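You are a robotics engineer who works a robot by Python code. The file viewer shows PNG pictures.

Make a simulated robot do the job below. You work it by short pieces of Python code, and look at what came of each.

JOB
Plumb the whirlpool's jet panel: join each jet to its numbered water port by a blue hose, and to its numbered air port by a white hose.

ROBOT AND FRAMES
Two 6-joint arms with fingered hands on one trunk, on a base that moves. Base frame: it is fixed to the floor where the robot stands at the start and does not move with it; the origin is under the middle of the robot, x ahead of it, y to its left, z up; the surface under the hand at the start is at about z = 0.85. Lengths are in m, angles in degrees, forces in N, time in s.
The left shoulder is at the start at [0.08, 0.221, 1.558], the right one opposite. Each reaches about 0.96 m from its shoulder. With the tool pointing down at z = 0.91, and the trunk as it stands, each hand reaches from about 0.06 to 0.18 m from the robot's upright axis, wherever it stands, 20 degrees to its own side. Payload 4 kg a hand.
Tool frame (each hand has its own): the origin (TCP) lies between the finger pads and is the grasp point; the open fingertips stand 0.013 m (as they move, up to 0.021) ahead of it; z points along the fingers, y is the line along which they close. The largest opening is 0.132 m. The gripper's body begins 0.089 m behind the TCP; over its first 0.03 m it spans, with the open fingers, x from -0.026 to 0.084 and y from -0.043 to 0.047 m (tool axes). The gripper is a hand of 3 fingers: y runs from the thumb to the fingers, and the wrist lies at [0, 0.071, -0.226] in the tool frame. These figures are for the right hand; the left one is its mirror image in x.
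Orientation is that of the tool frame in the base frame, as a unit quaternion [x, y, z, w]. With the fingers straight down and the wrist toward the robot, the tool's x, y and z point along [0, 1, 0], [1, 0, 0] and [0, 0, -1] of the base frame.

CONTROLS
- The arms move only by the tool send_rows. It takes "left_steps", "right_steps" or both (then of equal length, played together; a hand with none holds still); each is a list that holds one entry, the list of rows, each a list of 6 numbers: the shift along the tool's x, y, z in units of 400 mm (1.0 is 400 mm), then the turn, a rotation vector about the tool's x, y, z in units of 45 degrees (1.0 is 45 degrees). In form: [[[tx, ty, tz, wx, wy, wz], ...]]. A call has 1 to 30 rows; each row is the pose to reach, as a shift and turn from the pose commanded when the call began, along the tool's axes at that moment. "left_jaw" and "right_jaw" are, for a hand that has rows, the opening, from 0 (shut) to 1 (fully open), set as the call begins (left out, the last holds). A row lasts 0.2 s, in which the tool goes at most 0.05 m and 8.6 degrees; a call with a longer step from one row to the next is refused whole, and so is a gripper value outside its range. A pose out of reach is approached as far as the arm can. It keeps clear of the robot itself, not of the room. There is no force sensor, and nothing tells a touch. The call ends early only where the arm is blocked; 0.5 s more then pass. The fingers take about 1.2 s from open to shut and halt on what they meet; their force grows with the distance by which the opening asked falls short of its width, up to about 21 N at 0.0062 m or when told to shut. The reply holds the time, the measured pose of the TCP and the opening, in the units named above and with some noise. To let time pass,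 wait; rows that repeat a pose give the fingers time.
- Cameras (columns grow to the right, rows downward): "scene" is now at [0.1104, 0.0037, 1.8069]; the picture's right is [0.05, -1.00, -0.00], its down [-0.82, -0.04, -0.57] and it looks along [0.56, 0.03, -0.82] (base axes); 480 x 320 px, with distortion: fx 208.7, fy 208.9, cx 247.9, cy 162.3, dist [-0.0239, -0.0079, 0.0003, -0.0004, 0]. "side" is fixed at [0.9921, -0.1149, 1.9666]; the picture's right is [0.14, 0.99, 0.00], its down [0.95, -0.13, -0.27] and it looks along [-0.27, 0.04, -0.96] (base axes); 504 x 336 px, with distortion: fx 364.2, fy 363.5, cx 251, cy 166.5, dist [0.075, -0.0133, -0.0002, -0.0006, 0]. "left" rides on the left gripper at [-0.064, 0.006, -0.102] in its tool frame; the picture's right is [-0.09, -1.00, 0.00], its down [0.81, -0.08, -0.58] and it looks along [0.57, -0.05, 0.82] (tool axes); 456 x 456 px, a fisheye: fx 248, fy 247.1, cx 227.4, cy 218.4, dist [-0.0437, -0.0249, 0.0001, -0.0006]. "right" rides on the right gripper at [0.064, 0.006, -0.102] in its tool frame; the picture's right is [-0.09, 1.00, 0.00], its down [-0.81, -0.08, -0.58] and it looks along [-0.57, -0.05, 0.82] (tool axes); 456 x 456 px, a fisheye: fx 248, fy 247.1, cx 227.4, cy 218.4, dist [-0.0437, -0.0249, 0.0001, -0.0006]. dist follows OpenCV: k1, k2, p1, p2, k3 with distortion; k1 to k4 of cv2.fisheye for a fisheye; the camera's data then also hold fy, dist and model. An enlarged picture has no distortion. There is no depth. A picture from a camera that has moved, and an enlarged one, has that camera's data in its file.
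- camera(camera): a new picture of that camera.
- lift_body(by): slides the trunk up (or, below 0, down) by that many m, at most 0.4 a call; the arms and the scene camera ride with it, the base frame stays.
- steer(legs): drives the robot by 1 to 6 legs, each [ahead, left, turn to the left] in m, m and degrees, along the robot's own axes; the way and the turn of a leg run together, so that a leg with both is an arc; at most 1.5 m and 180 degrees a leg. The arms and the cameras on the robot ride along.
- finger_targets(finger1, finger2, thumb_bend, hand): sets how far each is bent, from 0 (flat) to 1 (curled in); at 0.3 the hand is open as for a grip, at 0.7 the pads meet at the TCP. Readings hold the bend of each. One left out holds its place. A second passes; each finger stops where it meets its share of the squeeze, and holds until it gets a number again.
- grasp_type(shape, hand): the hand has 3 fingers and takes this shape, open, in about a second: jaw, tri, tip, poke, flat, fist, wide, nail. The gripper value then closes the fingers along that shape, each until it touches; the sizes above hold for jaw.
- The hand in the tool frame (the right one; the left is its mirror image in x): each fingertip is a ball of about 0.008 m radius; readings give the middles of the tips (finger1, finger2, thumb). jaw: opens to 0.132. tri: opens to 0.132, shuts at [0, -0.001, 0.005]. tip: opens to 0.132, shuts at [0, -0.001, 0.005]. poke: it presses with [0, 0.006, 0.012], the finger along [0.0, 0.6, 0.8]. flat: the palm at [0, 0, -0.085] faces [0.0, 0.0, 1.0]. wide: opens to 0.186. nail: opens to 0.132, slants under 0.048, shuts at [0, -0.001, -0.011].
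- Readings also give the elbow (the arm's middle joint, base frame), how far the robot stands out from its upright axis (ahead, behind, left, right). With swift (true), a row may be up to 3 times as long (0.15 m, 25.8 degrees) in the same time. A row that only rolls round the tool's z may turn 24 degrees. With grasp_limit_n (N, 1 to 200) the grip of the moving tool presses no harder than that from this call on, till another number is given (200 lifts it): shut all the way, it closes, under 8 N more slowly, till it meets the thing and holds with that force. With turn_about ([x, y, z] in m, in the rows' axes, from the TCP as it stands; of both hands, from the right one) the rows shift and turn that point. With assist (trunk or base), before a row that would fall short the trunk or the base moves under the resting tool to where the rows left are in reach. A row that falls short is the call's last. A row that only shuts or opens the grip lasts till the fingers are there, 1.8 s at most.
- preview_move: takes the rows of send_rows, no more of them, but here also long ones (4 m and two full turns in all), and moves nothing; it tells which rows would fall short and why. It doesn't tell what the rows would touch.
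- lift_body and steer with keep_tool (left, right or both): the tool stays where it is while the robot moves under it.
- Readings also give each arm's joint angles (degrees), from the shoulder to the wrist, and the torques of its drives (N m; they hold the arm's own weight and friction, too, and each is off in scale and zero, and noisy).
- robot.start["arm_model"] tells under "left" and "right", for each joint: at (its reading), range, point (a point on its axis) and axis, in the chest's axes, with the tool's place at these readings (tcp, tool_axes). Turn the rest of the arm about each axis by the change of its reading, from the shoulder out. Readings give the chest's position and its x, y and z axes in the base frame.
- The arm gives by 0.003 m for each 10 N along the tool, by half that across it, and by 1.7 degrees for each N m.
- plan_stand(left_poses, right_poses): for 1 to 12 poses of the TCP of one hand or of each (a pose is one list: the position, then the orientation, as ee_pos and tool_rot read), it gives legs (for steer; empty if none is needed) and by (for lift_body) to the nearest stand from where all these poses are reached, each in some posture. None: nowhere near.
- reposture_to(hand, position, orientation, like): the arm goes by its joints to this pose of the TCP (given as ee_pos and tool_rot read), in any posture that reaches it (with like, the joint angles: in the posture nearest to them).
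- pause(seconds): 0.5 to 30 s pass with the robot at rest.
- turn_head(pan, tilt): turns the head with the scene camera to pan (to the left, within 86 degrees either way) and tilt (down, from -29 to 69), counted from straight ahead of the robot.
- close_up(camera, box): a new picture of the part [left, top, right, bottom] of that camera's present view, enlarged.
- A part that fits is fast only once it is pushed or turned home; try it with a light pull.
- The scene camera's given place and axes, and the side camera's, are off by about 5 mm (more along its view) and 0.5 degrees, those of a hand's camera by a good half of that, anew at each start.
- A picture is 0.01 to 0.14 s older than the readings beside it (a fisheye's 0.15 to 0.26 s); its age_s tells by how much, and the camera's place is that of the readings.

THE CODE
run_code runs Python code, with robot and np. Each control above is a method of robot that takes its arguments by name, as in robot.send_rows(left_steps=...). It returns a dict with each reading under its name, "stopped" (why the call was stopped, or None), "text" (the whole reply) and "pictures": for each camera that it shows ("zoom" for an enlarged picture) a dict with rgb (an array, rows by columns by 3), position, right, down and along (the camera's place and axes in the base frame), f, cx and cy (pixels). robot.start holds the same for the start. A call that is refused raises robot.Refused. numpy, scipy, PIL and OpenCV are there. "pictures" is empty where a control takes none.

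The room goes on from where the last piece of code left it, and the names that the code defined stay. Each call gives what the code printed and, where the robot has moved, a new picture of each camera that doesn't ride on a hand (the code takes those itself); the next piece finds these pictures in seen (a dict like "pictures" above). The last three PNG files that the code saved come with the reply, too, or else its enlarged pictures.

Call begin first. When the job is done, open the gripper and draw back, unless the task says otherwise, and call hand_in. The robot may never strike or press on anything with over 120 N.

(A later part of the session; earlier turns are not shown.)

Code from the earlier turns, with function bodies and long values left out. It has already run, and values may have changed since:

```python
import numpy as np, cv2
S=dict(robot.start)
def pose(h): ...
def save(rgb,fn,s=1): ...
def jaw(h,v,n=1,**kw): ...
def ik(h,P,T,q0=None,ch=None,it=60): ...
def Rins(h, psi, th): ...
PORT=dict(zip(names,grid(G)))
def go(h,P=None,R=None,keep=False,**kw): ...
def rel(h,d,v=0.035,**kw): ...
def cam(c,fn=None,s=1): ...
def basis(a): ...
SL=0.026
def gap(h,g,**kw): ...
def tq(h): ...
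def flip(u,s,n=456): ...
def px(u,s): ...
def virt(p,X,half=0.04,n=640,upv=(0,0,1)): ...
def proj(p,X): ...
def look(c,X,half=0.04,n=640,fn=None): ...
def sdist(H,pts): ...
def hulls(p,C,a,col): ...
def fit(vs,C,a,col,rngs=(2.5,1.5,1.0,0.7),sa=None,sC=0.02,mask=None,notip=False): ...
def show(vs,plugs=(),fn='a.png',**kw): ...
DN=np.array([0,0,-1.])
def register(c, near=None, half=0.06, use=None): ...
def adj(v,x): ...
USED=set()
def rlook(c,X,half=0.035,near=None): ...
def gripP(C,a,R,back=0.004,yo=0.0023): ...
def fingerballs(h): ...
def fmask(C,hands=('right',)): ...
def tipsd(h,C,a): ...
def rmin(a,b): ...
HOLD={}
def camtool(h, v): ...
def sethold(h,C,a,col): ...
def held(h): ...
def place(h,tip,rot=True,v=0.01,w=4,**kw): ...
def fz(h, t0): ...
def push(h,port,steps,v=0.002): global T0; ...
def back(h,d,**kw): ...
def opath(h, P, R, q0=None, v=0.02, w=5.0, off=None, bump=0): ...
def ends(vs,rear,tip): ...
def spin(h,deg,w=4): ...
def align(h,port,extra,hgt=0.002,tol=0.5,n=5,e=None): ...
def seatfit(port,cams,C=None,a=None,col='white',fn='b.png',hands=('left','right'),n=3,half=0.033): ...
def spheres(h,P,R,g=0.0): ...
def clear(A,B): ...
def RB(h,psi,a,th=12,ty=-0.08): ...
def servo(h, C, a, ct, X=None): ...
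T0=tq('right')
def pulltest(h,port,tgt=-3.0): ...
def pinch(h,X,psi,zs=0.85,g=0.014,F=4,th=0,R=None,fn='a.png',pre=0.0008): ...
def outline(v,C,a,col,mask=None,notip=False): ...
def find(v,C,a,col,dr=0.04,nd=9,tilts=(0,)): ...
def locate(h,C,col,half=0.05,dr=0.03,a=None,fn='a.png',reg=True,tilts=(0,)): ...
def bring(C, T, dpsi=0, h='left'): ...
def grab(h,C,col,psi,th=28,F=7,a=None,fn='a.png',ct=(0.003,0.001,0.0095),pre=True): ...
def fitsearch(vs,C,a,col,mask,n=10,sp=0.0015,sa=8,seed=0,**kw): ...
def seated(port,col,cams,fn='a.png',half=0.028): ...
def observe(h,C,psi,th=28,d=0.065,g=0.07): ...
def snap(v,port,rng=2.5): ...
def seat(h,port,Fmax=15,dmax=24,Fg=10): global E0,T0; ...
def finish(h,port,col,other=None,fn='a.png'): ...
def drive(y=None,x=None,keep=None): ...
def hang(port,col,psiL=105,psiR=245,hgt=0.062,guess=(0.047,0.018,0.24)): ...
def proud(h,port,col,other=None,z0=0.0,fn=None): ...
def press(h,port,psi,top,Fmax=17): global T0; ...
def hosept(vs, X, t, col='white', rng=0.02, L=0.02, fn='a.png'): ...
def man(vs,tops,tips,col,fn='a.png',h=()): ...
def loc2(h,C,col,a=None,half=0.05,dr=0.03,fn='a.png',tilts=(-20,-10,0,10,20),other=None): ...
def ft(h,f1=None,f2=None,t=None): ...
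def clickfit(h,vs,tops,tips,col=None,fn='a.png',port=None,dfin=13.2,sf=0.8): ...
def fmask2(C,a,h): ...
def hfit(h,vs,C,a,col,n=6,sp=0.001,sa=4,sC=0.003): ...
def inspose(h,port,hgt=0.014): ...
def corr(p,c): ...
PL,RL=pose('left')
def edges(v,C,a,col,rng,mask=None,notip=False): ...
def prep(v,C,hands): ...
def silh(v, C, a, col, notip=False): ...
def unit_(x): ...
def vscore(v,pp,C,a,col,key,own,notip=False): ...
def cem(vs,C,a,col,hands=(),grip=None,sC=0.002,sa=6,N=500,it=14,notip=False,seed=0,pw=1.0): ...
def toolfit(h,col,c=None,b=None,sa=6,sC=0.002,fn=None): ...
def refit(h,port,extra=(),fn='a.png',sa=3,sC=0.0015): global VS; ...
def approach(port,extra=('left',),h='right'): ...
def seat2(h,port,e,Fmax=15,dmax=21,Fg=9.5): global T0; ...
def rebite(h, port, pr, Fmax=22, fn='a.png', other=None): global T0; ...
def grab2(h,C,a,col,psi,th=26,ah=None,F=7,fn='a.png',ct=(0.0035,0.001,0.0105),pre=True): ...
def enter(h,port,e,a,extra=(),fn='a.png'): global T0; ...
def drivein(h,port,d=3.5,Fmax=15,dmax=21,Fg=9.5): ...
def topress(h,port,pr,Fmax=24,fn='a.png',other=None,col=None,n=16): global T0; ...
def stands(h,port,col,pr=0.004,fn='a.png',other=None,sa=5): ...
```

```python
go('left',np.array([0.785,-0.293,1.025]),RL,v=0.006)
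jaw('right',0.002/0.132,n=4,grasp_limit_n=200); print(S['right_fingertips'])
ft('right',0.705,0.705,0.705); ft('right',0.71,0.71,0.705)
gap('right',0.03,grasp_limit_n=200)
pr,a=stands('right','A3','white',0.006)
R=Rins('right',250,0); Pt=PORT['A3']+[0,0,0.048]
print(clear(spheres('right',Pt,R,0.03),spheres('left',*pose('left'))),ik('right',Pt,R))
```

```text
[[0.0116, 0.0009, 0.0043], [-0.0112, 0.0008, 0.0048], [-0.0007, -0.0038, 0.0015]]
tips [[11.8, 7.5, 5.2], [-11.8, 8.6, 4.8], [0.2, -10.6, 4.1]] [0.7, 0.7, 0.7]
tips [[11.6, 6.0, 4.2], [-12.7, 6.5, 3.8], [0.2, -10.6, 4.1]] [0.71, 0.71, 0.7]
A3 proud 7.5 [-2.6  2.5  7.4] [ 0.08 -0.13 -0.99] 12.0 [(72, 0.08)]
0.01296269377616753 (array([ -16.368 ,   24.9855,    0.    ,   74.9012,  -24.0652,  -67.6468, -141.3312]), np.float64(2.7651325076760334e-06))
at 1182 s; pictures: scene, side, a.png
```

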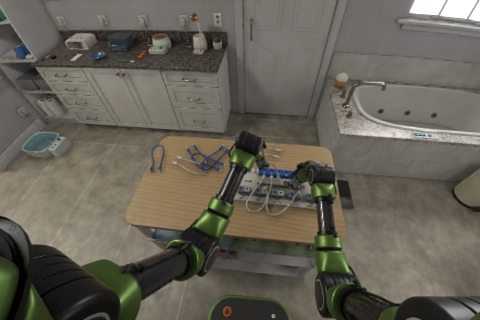

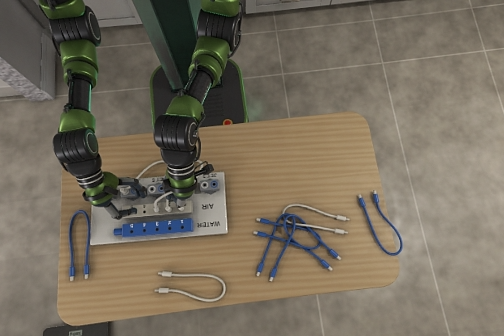

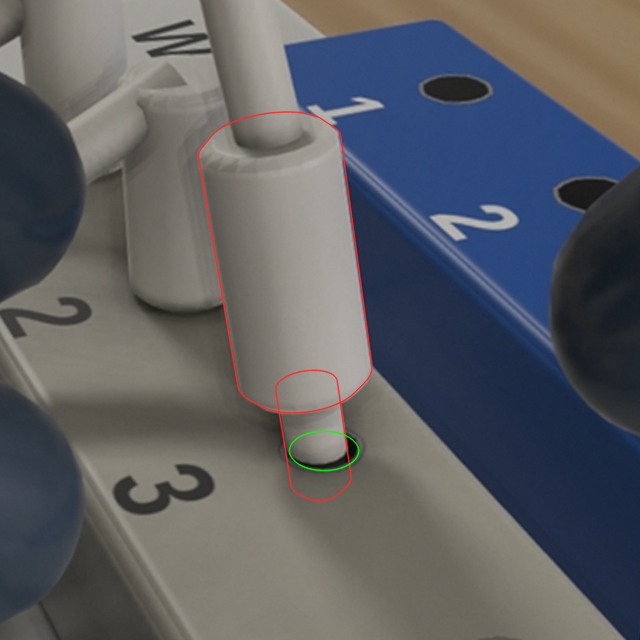

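```python
TRI=(0.71,0.71,0.72)
def tripod(h,port,pr,a,psi,col,th=0,fn='a.png'):
    global T0
    USED.add(port); s=1 if h=='right' else -1
    R=Rins(h,psi,th); ct=np.array([0,0.0035,0.005]); Tc=PORT[port]-a*(SL+pr); X=Tc-a*0.011
    gap(h,0.03,grasp_limit_n=200)
    go(h,X-R@ct+R@[s*0.025,0,0],R,v=0.012); go(h,X-R@ct,R,v=0.006)
    for i in range(2):
        d,m=servo(h,X,DN,ct); print('servo',(d*1000).round(1),m)
        if np.linalg.norm(d)<0.0008: break
        rel(h,d*0.8,v=0.004)
    v0=rlook(h,PORT[port]+[0,0,0.022],0.03)
    gap(h,0.012); jaw(h,0.012/0.132,n=2); ft(h,*TRI)
    v1=rlook(h,PORT[port]+[0,0,0.022],0.03); T0=tq(h)
    rel(h,a*0.006,v=0.002); print(fz(h,T0))
    off=(Tc-a*0.005-PORT[port])*[1,1,0]; rel(h,-off-[0,0,0.001],v=0.0015); print(fz(h,T0))
    v2=rlook(h,PORT[port]+[0,0,0.022],0.03)
    show([v0,v1,v2],[(PORT[port]+[0,0,SL/2+pr],DN,col)],fn)
rel('left',[0,0.008,-0.003],v=0.005)
tripod('right','A3',pr,a,250,'white')
```

```text
servo [-0.   2.8  1.2] 9
servo [ 0.5 -0.2 -1.6] 9
tips [[11.7, 5.7, 3.4], [-11.8, 8.1, 4.6], [0.2, -8.1, 3.2]] [0.71, 0.7, 0.71]
[-1.  -0.3  5.5]
[-0.7  0.6  1.5]
at 1205 s; pictures: scene, side, a.png
```

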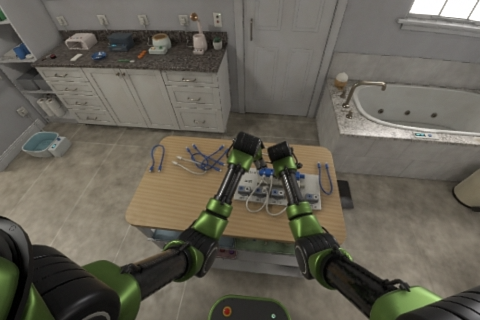

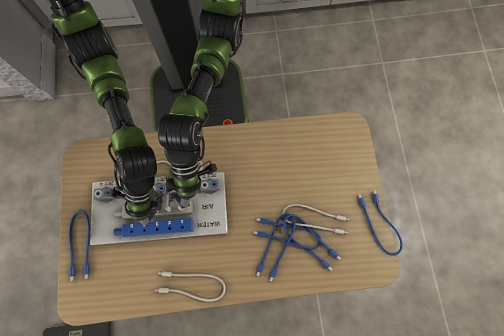

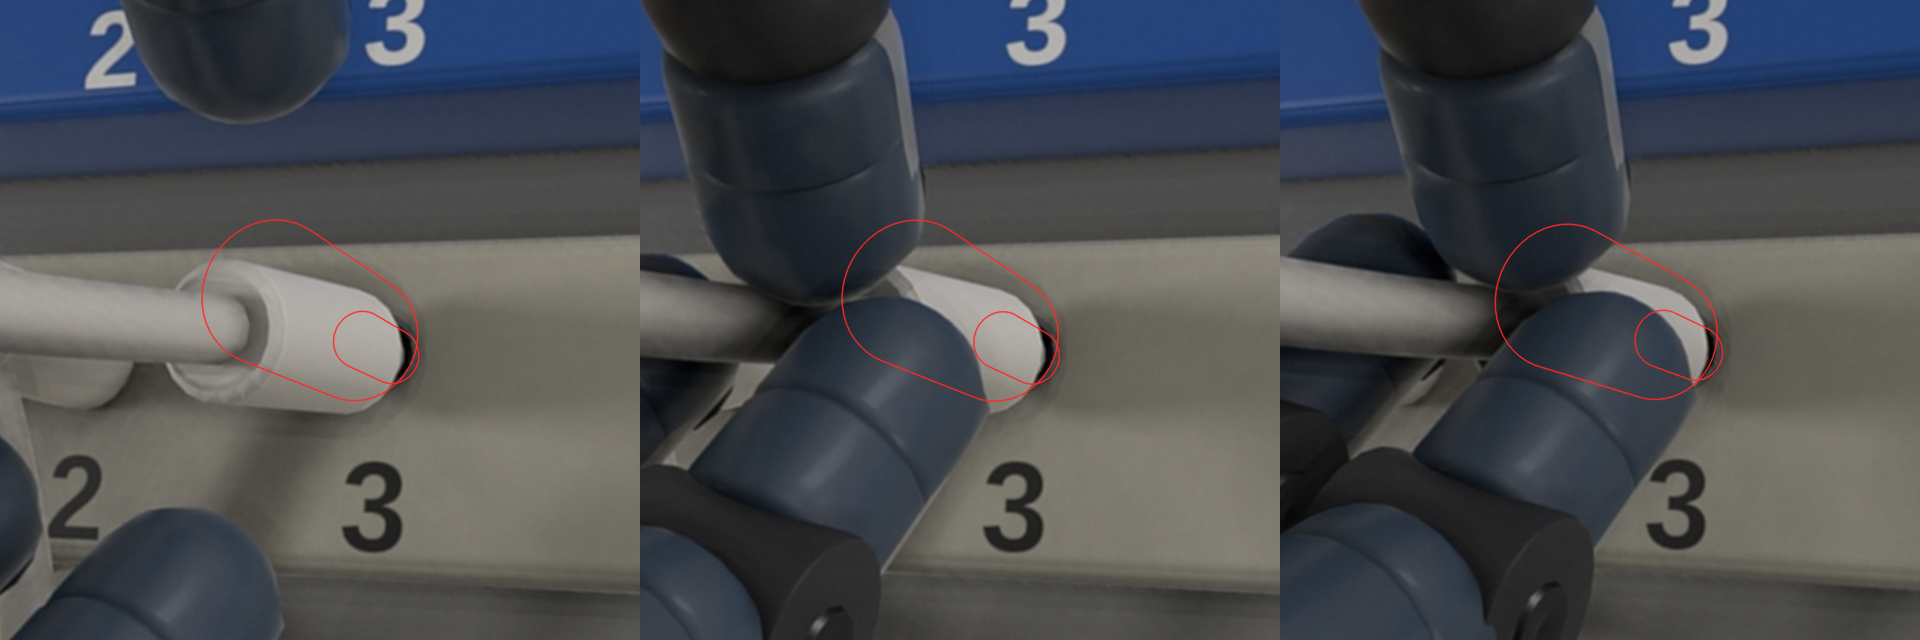

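```python
def pressdown(h,port,Fmax=26,n=14,fn='a.png',col='white',other=None):
    log=[]; vs=[]
    for i in range(n):
        rel(h,[0,0,-0.0015],v=0.002); F=fz(h,T0); log.append(F.tolist())
        if i==3: vs.append(rlook(h,PORT[port]+[0,0,0.018],0.03))
        if F[2]>Fmax: break
    print('press',log,(np.array(S[h+'_fingertips'])*1000).round(1).tolist())
    vs+=[rlook(c,PORT[port]+[0,0,0.018],0.03) for c in ((h,other) if other else (h,))]
    show(vs,[(PORT[port]+[0,0,SL/2],DN,col)],fn)
rel('right',[0.002,-0.0007,0],v=0.002)
pressdown('right','A3',other='left')
```

```text
press [[0.1, 0.3, 1.6], [-0.8, -0.4, 4.1], [-1.4, -0.8, 6.4], [-0.4, 0.6, 6.6], [-1.5, -0.1, 8.1], [0.6, -1.5, 10.1], [0.6, -0.4, -0.1], [0.3, -0.1, 4.2], [-0.3, -0.1, 6.0], [1.0, -0.5, 6.8], [-0.3, -0.3, 9.4], [-1.1, -0.8, 10.5], [-2.6, -1.4, 10.5], [-2.1, -2.0, 10.2]] [[12.0, 9.4, 4.8], [-12.0, 8.7, 5.5], [-0.4, -6.1, 3.8]]
at 1221 s; pictures: scene, side, a.png
```

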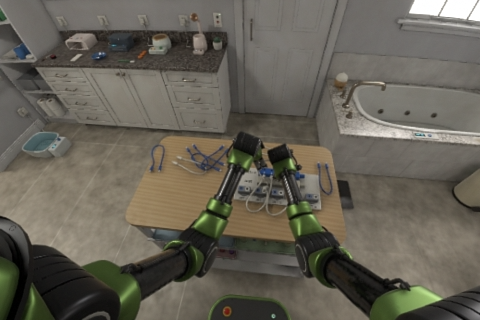

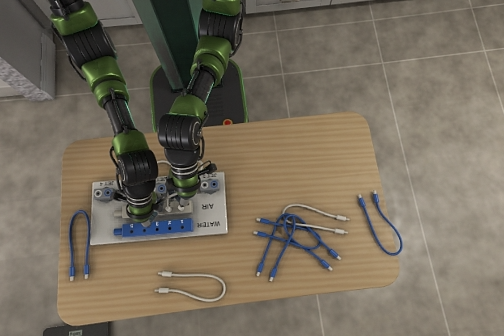

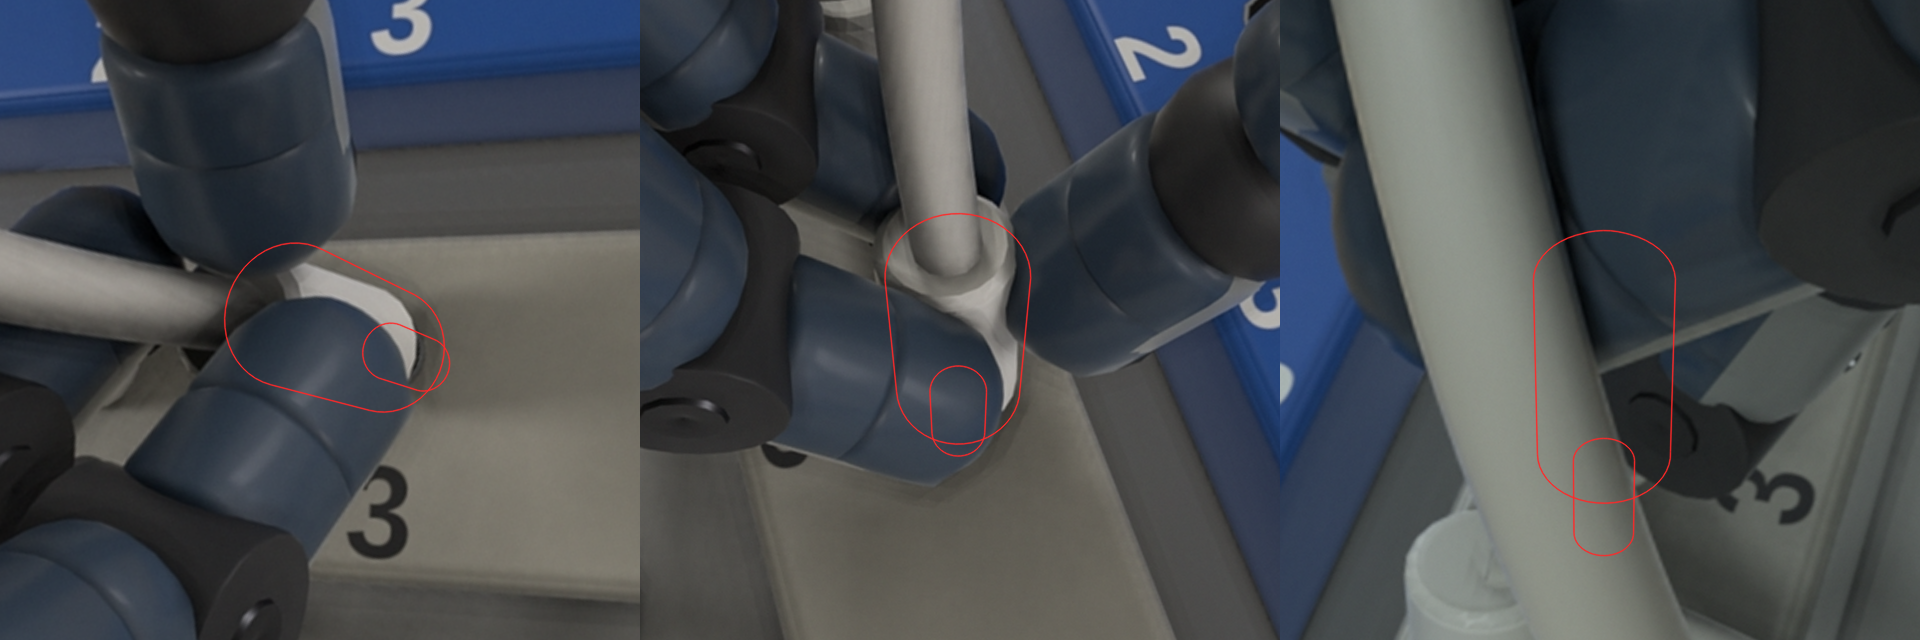

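```python
Fs=[]
rel('right',[0,0,0.004],v=0.002)
for i in range(6):
    F=fz('right',T0)[2]; Fs.append(float(F))
    if F<-3: break
    rel('right',[0,0,0.0012],v=0.002)
print(Fs); v0=rlook('right',PORT['A3']+[0,0,0.018],0.03)
rel('right',[0,0,-0.0015]); gap('right',0.03,grasp_limit_n=10); jaw('right',0.03/0.132,n=2); print(S['right_fingertips'])
back('right',[0.02,0,-0.008],v=0.006); observe('right',PORT['A3']+[0,0,0.02],245,th=30,d=0.04,g=0.05)
pr,a=stands('right','A3','white',0.001)
```

```text
[-1.2, -3.6]
[[0.0125, 0.0226, 0.0045], [-0.0122, 0.023, 0.0049], [0.0, -0.0243, 0.0044]]
A3 proud 2.1 [-0.9  0.1  2.3] [ 0.02 -0.02 -1.  ] 19.1 [(71, 0.02)]
at 1232 s; pictures: scene, side, a.png
```

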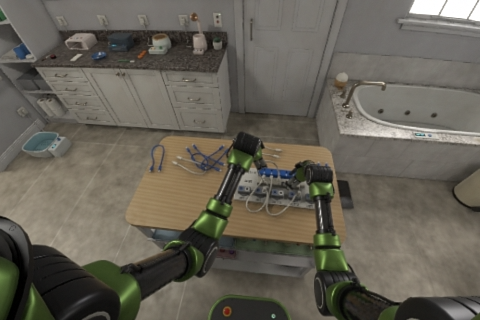

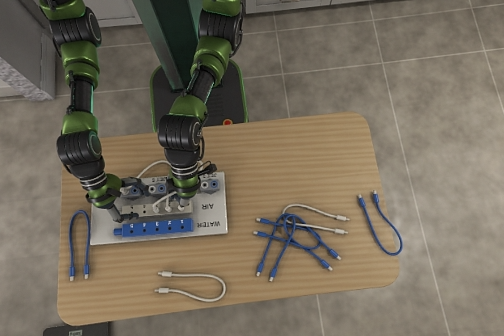

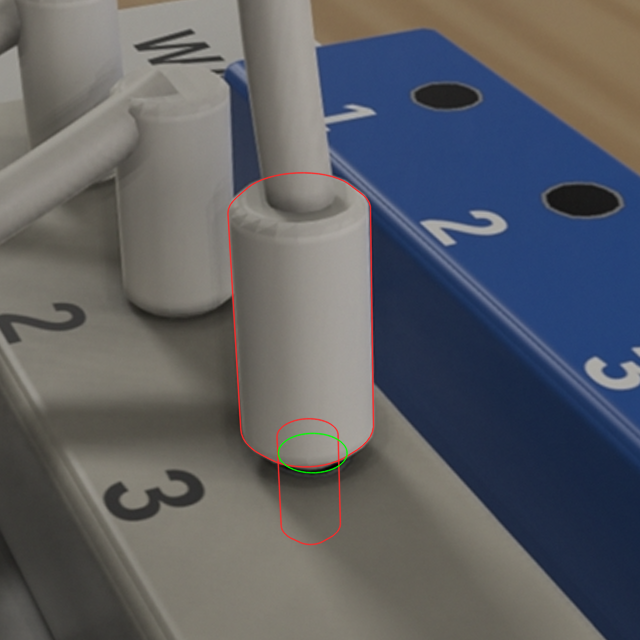

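```python
def shutpress(h,port,pr,psi,col,Fmax=24,fn='a.png',other=None,th=0,cy=0.007):
    global T0
    USED.add(port); s=1 if h=='right' else -1
    R=Rins(h,psi,th); ct=np.array([0,cy,0.004]); X=PORT[port]+[0,0,SL+pr+0.012]
    gap(h,0.03,grasp_limit_n=10)
    go(h,X-R@ct+R@[s*0.025,0,0],R,v=0.012); go(h,X-R@ct,R,v=0.006)
    for i in range(3):
        d,m=servo(h,X,DN,ct); print('servo',(d*1000).round(1),m)
        if np.linalg.norm(d[:2])<0.0008: break
        rel(h,d*0.7,v=0.004)
    jaw(h,0,n=5,grasp_limit_n=21); print((np.array(S[h+'_fingertips'])*1000).round(1).tolist()); T0=tq(h)
    pressdown(h,port,Fmax,14,fn,col,other)
shutpress('right','A3',0.0022,250,'white')
```

```text
servo [-0.5  0.4  0.7] 9
[[11.9, 2.1, 4.9], [-12.7, 8.6, 5.8], [0.5, -1.5, 4.4]]
press [[0.6, -0.2, -0.7], [0.5, -0.6, 2.0], [-0.8, -0.7, 3.9], [-1.1, -0.2, 5.3], [-0.7, 0.0, 7.0], [0.3, -0.5, 7.8], [-0.5, -0.1, 8.7], [-0.6, -0.2, 10.9], [-0.5, -0.2, 12.9], [0.0, -0.2, 13.0], [-0.1, -0.1, 14.5], [0.4, -0.2, 15.3], [2.9, -0.7, 9.4], [3.0, -2.1, 9.6]] [[11.7, 0.9, 4.7], [-11.8, 3.7, 4.7], [0.1, -1.6, 3.6]]
at 1253 s; pictures: scene, side, a.png
```

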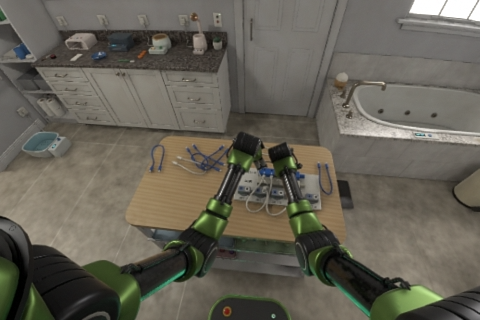

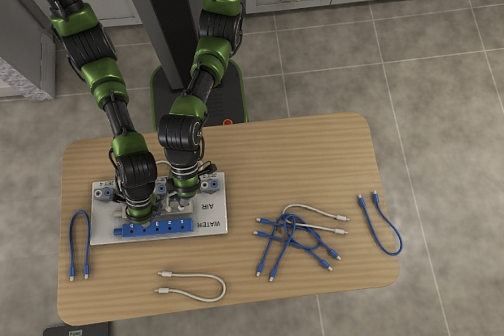

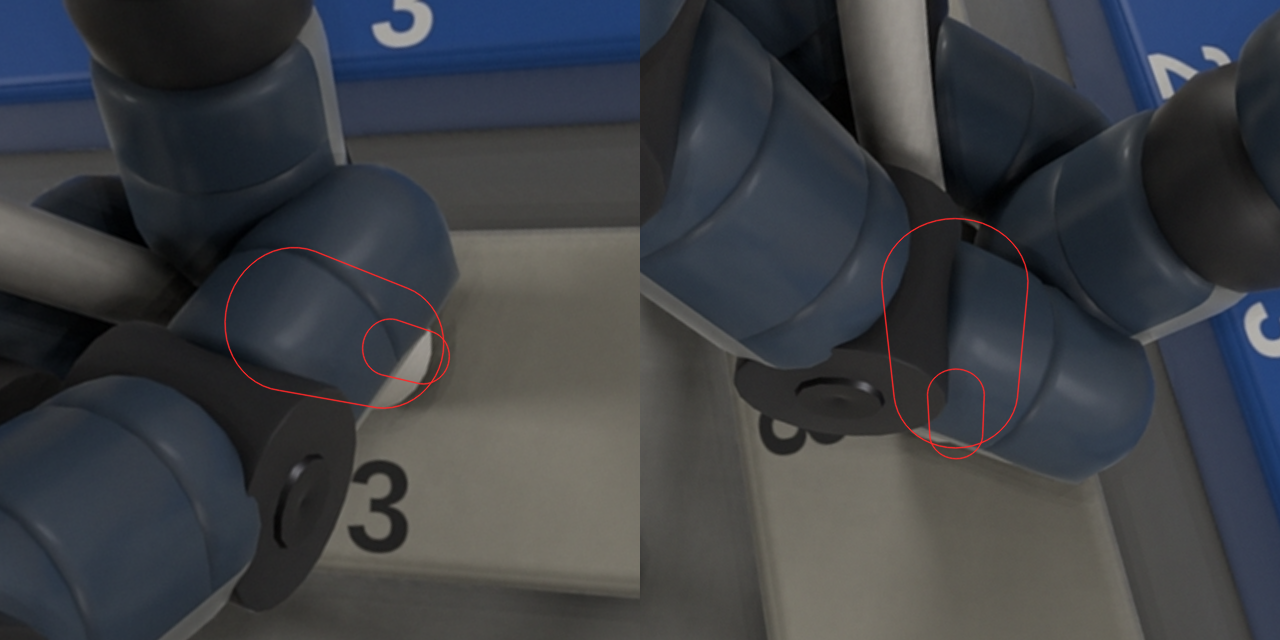

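```python
Fs=[]
for i in range(12):
    rel('right',[0,0,0.0015],v=0.002); F=fz('right',T0); Fs.append(F.tolist())
    if F[2]<-4: break
print(Fs,S['right_fingertips']); rlook('right',PORT['A3']+[0,0,0.018],0.03); look('right',PORT['A3']+[0,0,0.022],0.03,640,'a.png')
```

```text
[[5.5, -2.1, 5.0], [6.5, -2.8, 2.4], [6.0, -2.1, -0.8], [6.2, -1.9, -2.5], [4.2, -1.3, -1.1], [2.9, -0.6, -0.7], [3.1, -0.3, -1.4], [1.8, -1.1, -1.5], [1.9, -0.0, -1.9], [1.3, 0.1, -1.9], [2.2, -0.1, -2.7], [1.7, -0.1, -3.3]] [[0.0114, 0.0006, 0.004], [-0.0122, 0.0031, 0.0041], [-0.0006, 0.0014, 0.0024]]
at 1266 s; pictures: scene, side, a.png
```

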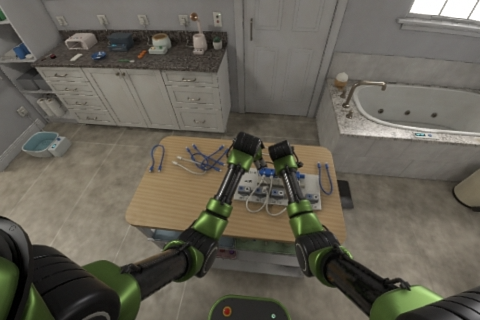

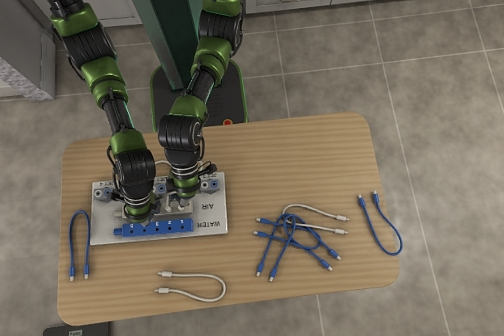

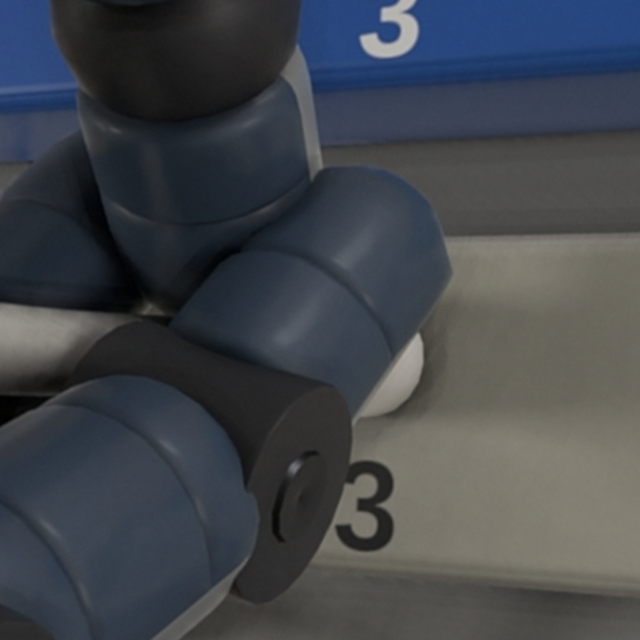

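```python
gap('right',0.04,grasp_limit_n=200); jaw('right',0.04/0.132,n=2); print(S['right_fingertips'])
back('right',[0.025,0,-0.004],v=0.006); observe('right',PORT['A3']+[0,0,0.015],245,th=34,d=0.04,g=0.06)
pr,a=stands('right','A3','white',0.001)
X=PORT['A2']+[0,0,0.012]; save(np.hstack([look('right',X,0.045)['rgb'],cam('left')['rgb'].repeat(2,0).repeat(2,1)[136:776,136:776]]),'b.png')
```

```text
[[0.0122, 0.0272, 0.0052], [-0.0126, 0.0277, 0.0053], [-0.0004, -0.0294, 0.0042]]
A3 proud 1.0 [-1.3  0.1  1.1] [ 0.04 -0.   -1.  ] 19.3 [(72, 0.02)]
at 1277 s; pictures: scene, side, a.png, b.png
```

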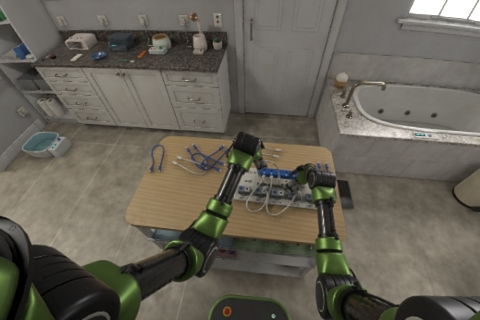

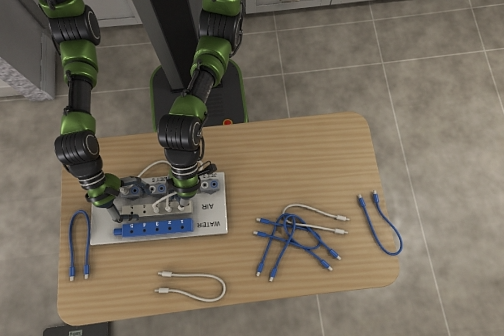

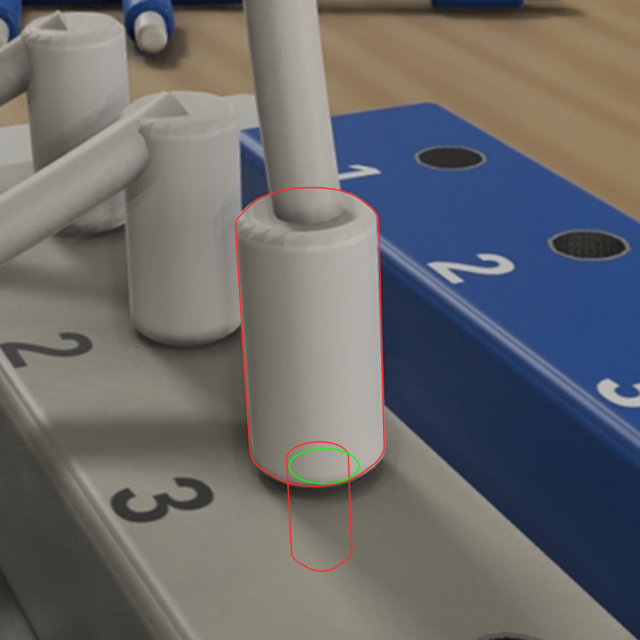

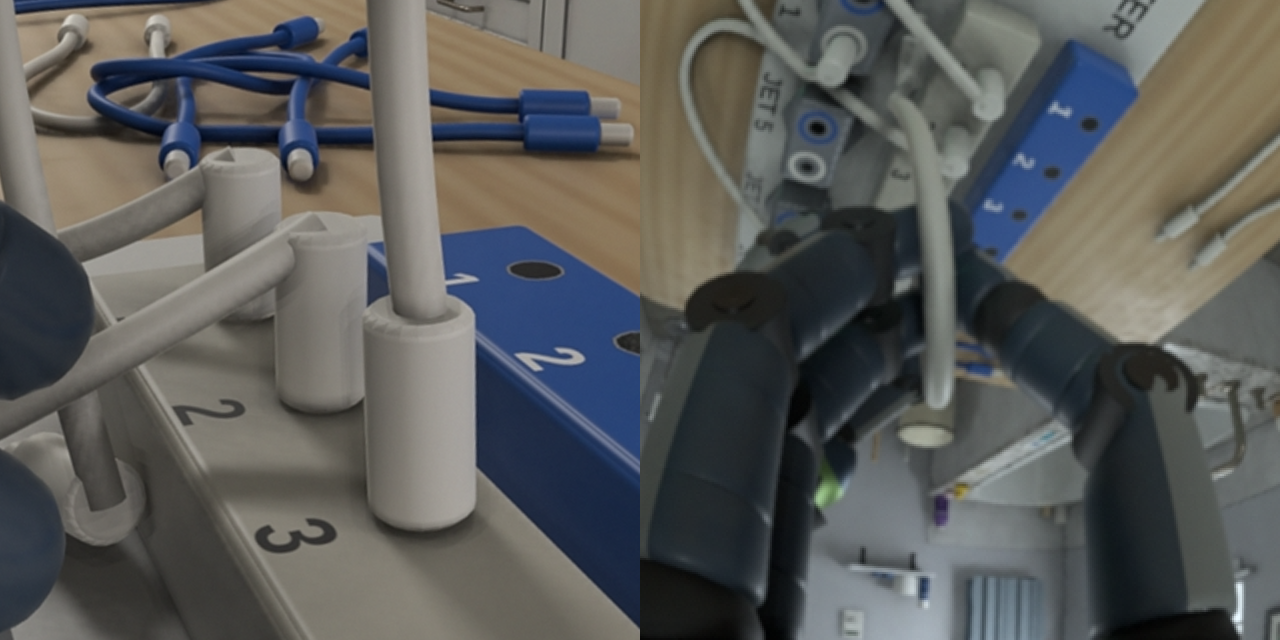

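```python
pr2,_=stands('right','A2','white',0.0,fn=None)
back('right',[0.02,0,-0.02],v=0.01)
TL0=None
for P_ in ([0.785,-0.295,1.036],[0.78,-0.275,1.03],[0.775,-0.255,1.02],[0.77,-0.235,1.012],[0.767,-0.215,1.005],[0.765,-0.195,1.0]):
    go('left',np.array(P_),RL,v=0.005)
    if TL0 is None: TL0=tq('left')
    F=fz('left',TL0); print(P_,F)
    if np.linalg.norm(F)>5: break
look('side',[0.76,-0.27,0.93],0.18,800,'b.png')
save(np.hstack([cam('left')['rgb'],cam('right')['rgb']]),'c.png')
```

```text
A2 proud -0.3 [ 0.2  1.1 -0.4] [-0.04 -0.06 -1.  ] 8.3 [(66, 0.09)]
[0.785, -0.295, 1.036] [0. 0. 0.]
[0.78, -0.275, 1.03] [-0.4  0.5  0.3]
[0.775, -0.255, 1.02] [-0.2 -0.3 -0.4]
[0.77, -0.235, 1.012] [ 0.3 -1.7 -1.3]
[0.767, -0.215, 1.005] [ 1.  -9.3 -4.9]
at 1292 s; pictures: scene, side, b.png, c.png
```

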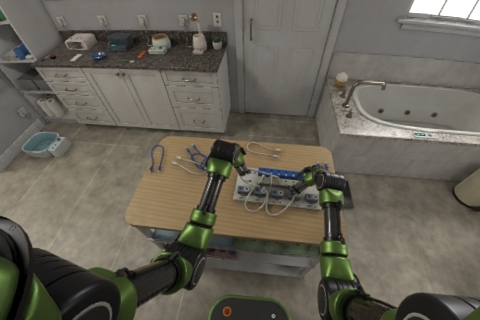

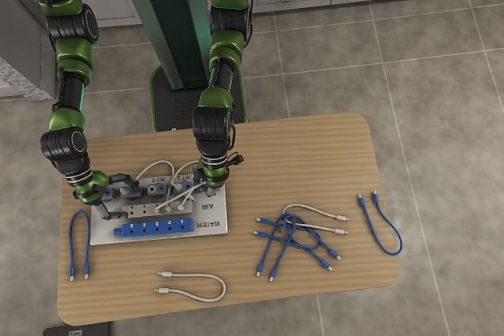

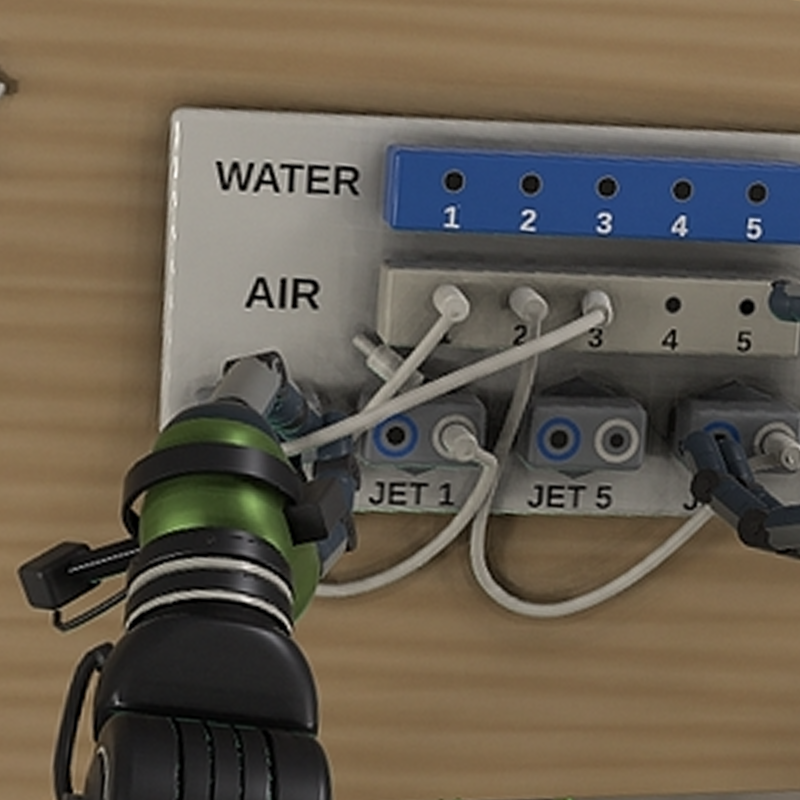

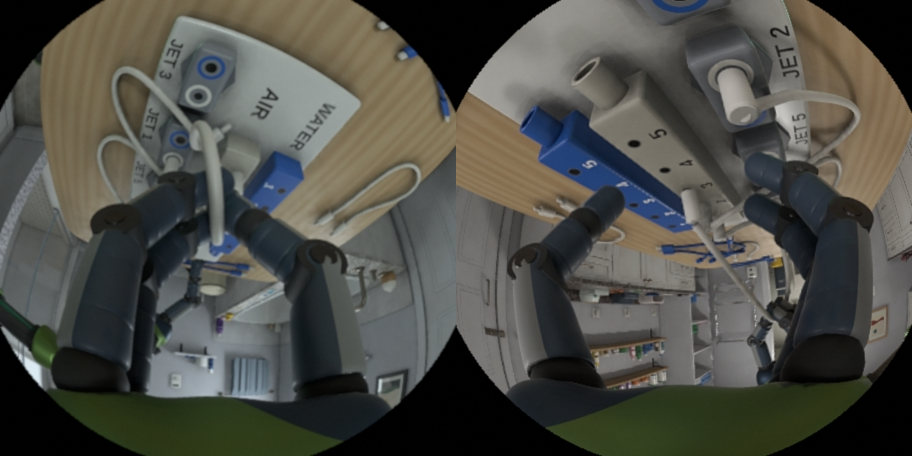

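```python
go('left',np.array([0.775,-0.252,1.02]),RL,v=0.005); print(S['left_fingertips'])
ft('left',0.70,0.70,0.70)
v0=look('left',pose('left')[0],0.04)
TL0=None
for P_ in ([0.773,-0.245,1.017],[0.77,-0.235,1.012],[0.769,-0.228,1.01],[0.767,-0.22,1.007],[0.766,-0.21,1.003],[0.765,-0.2,1.0],[0.763,-0.19,1.0]):
    go('left',np.array(P_),RL,v=0.004)
    if TL0 is None: TL0=tq('left')
    F=fz('left',TL0); print(P_,F)
    if np.linalg.norm(F)>3.5: break
show([v0,look('left',pose('left')[0],0.04)])
look('side',[0.76,-0.27,0.93],0.18,800,'b.png')
```

```text
[[-0.0121, 0.0038, 0.0055], [0.0119, 0.003, 0.0059], [0.0001, -0.0003, 0.0032]]
tips [[-12.1, 9.1, 5.1], [11.2, 8.7, 6.4], [0.3, -9.1, 3.6]] [0.7, 0.7, 0.7]
[0.773, -0.245, 1.017] [0. 0. 0.]
[0.77, -0.235, 1.012] [ 0.9 -0.3 -0.4]
[0.769, -0.228, 1.01] [ 1.2 -2.6 -2. ]
[0.767, -0.22, 1.007] [ 0.9 -5.2 -3.3]
at 1299 s; pictures: scene, side, a.png, b.png
```

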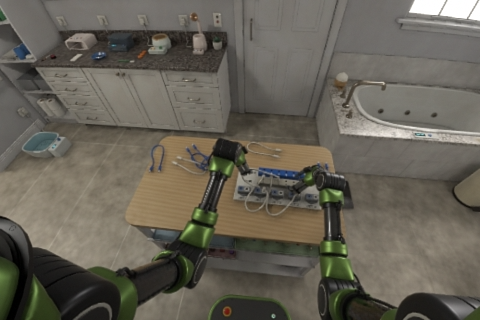

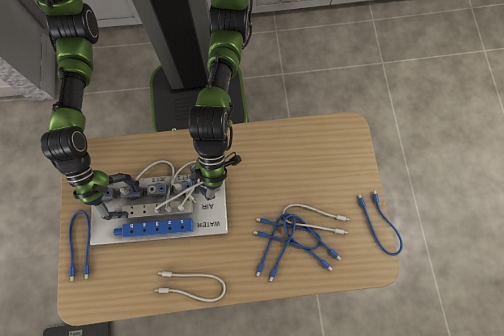

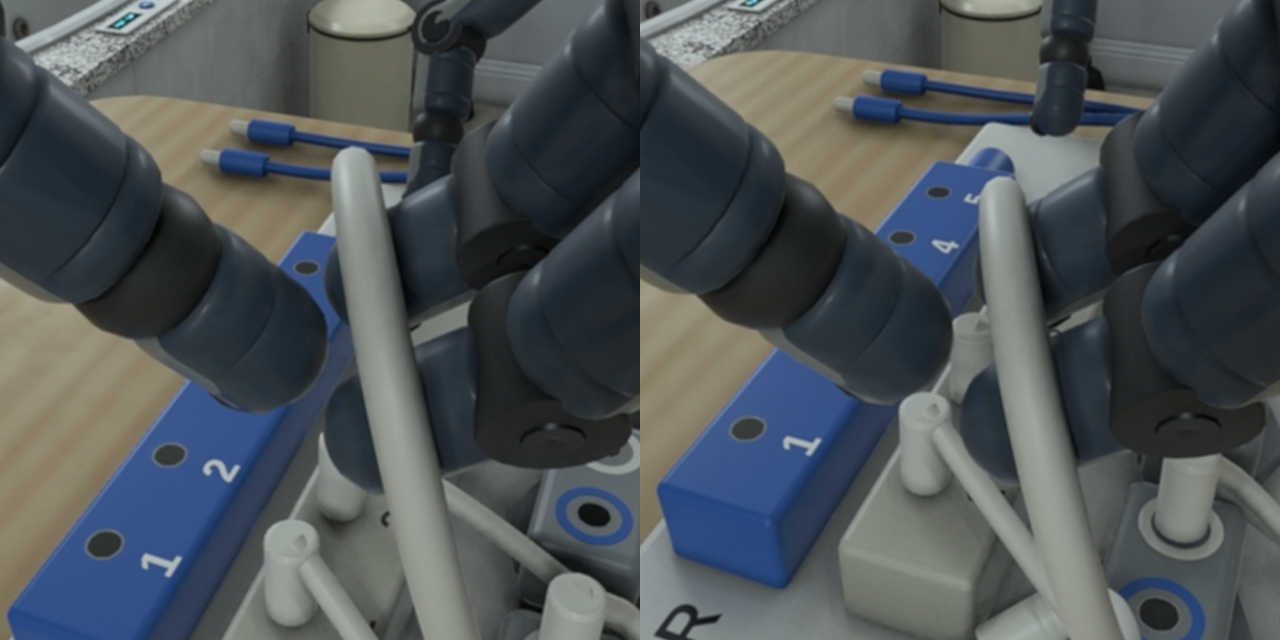

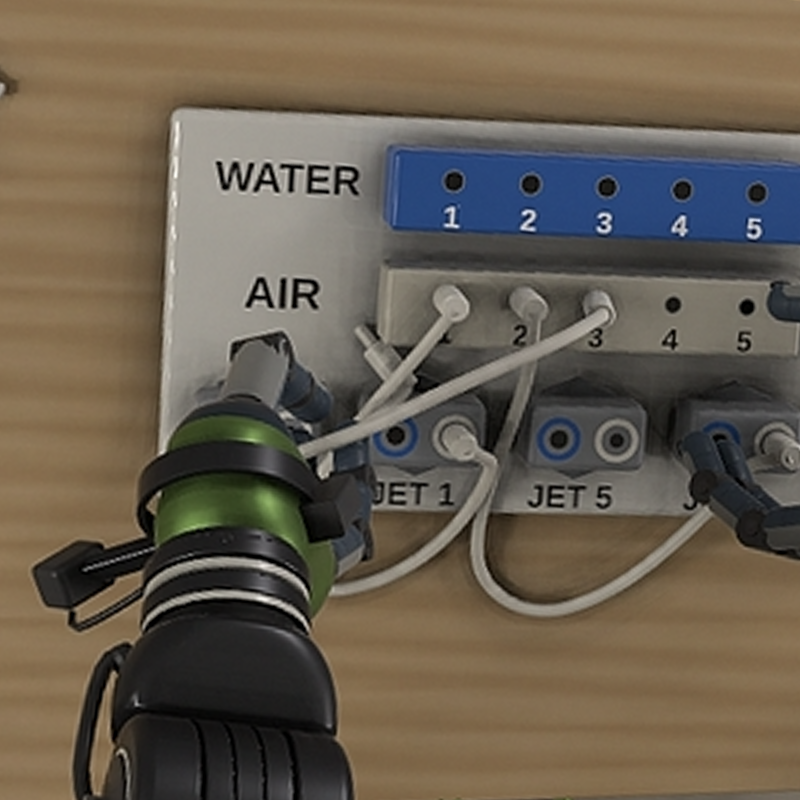

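```python
go('left',np.array([0.772,-0.27,1.01]),RL,v=0.006); go('left',np.array([0.77,-0.325,1.025]),RL,v=0.006); TL0=tq('left')
for z in (1.04,1.052,1.062):
    go('left',np.array([0.77,-0.335,z]),RL,v=0.004); print(z,fz('left',TL0))
show([look('right',[0.77,-0.32,0.93],0.08),look('left',[0.765,-0.31,0.92],0.07)])
```

```text
1.04 [ 0.5 -0.7 -1. ]
1.052 [ 0.7 -0.3 -1. ]
1.062 [ 0.1  0.7 -0.7]
at 1308 s; pictures: scene, side, a.png
```

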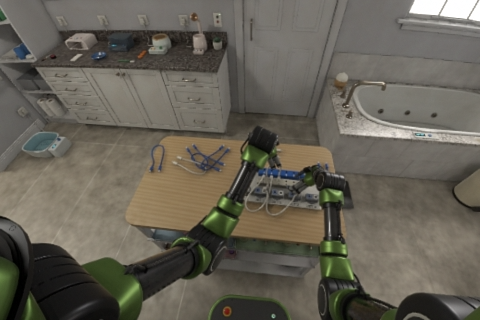

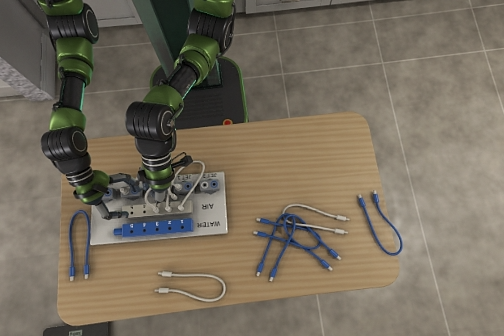

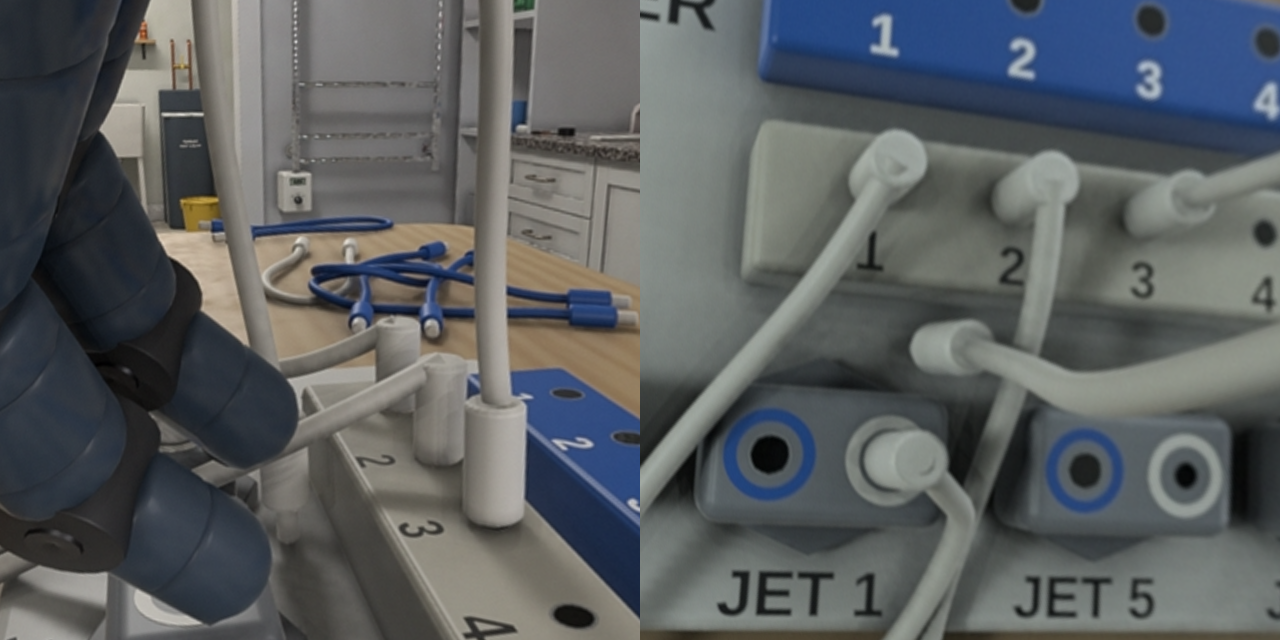

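```python
for z in np.arange(1.068,1.125,0.005):
    go('left',np.array([0.77,-0.335,z]),RL,v=0.003); F=fz('left',TL0); print(round(z,3),F)
    if np.linalg.norm(F)>4: break
show([look('right',[0.77,-0.32,0.93],0.08),look('left',pose('left')[0],0.04)])
```

```text
1.068 [ 0.7 -0.3 -2.2]
1.073 [ 0.5 -0.  -1.5]
1.078 [ 0.8 -0.8 -2.1]
1.083 [ 0.   0.2 -1.2]
1.088 [-0.1 -0.2 -2.4]
1.093 [ 1.2 -1.  -4. ]
at 1316 s; pictures: scene, side, a.png
```

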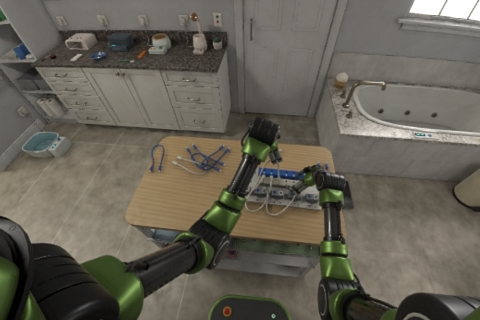

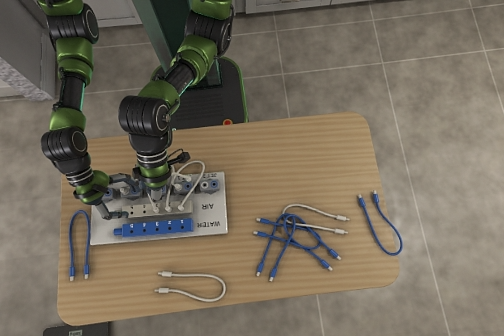

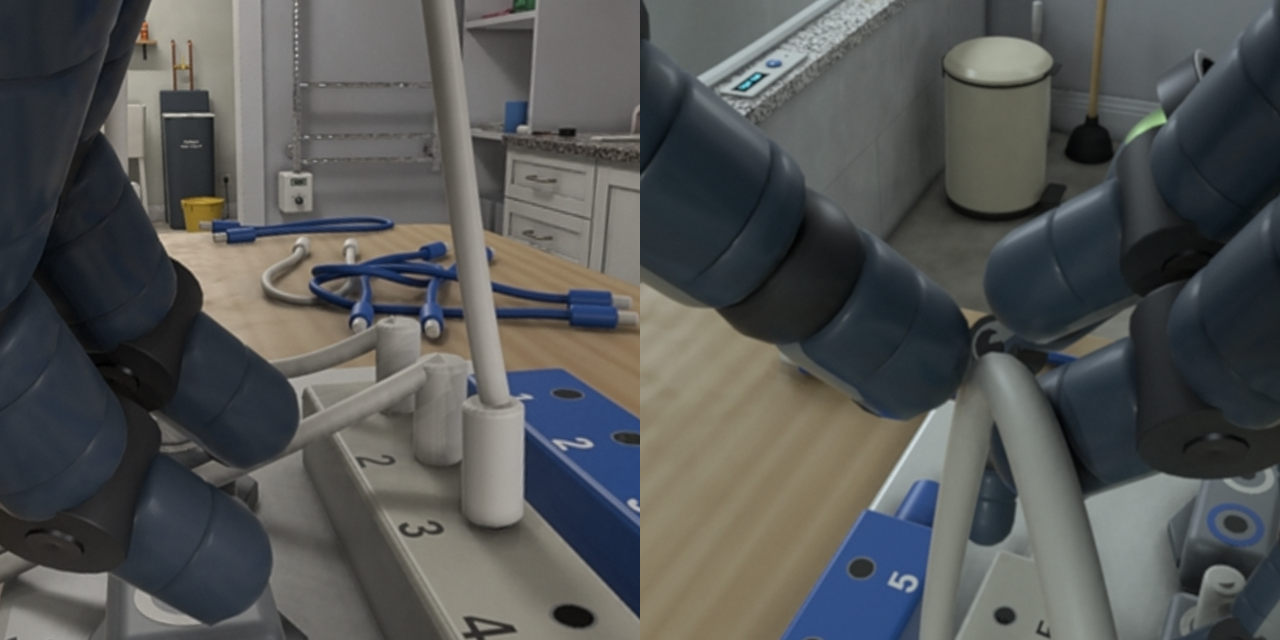

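```python
go('left',np.array([0.77,-0.335,1.082]),RL,v=0.003); jaw('left',0,n=6,grasp_limit_n=7); print(S['left_fingertips'])
show([look('left',pose('left')[0],0.04),look('left',[0.765,-0.29,0.94],0.08)])
look('side',[0.76,-0.27,0.95],0.18,800,'b.png'); save(cam('right')['rgb'],'c.png')
```

```text
[[-0.0127, 0.0067, 0.0072], [0.0119, 0.007, 0.0066], [0.0005, -0.0074, 0.0048]]
at 1320 s; pictures: scene, side, a.png, b.png, c.png
```

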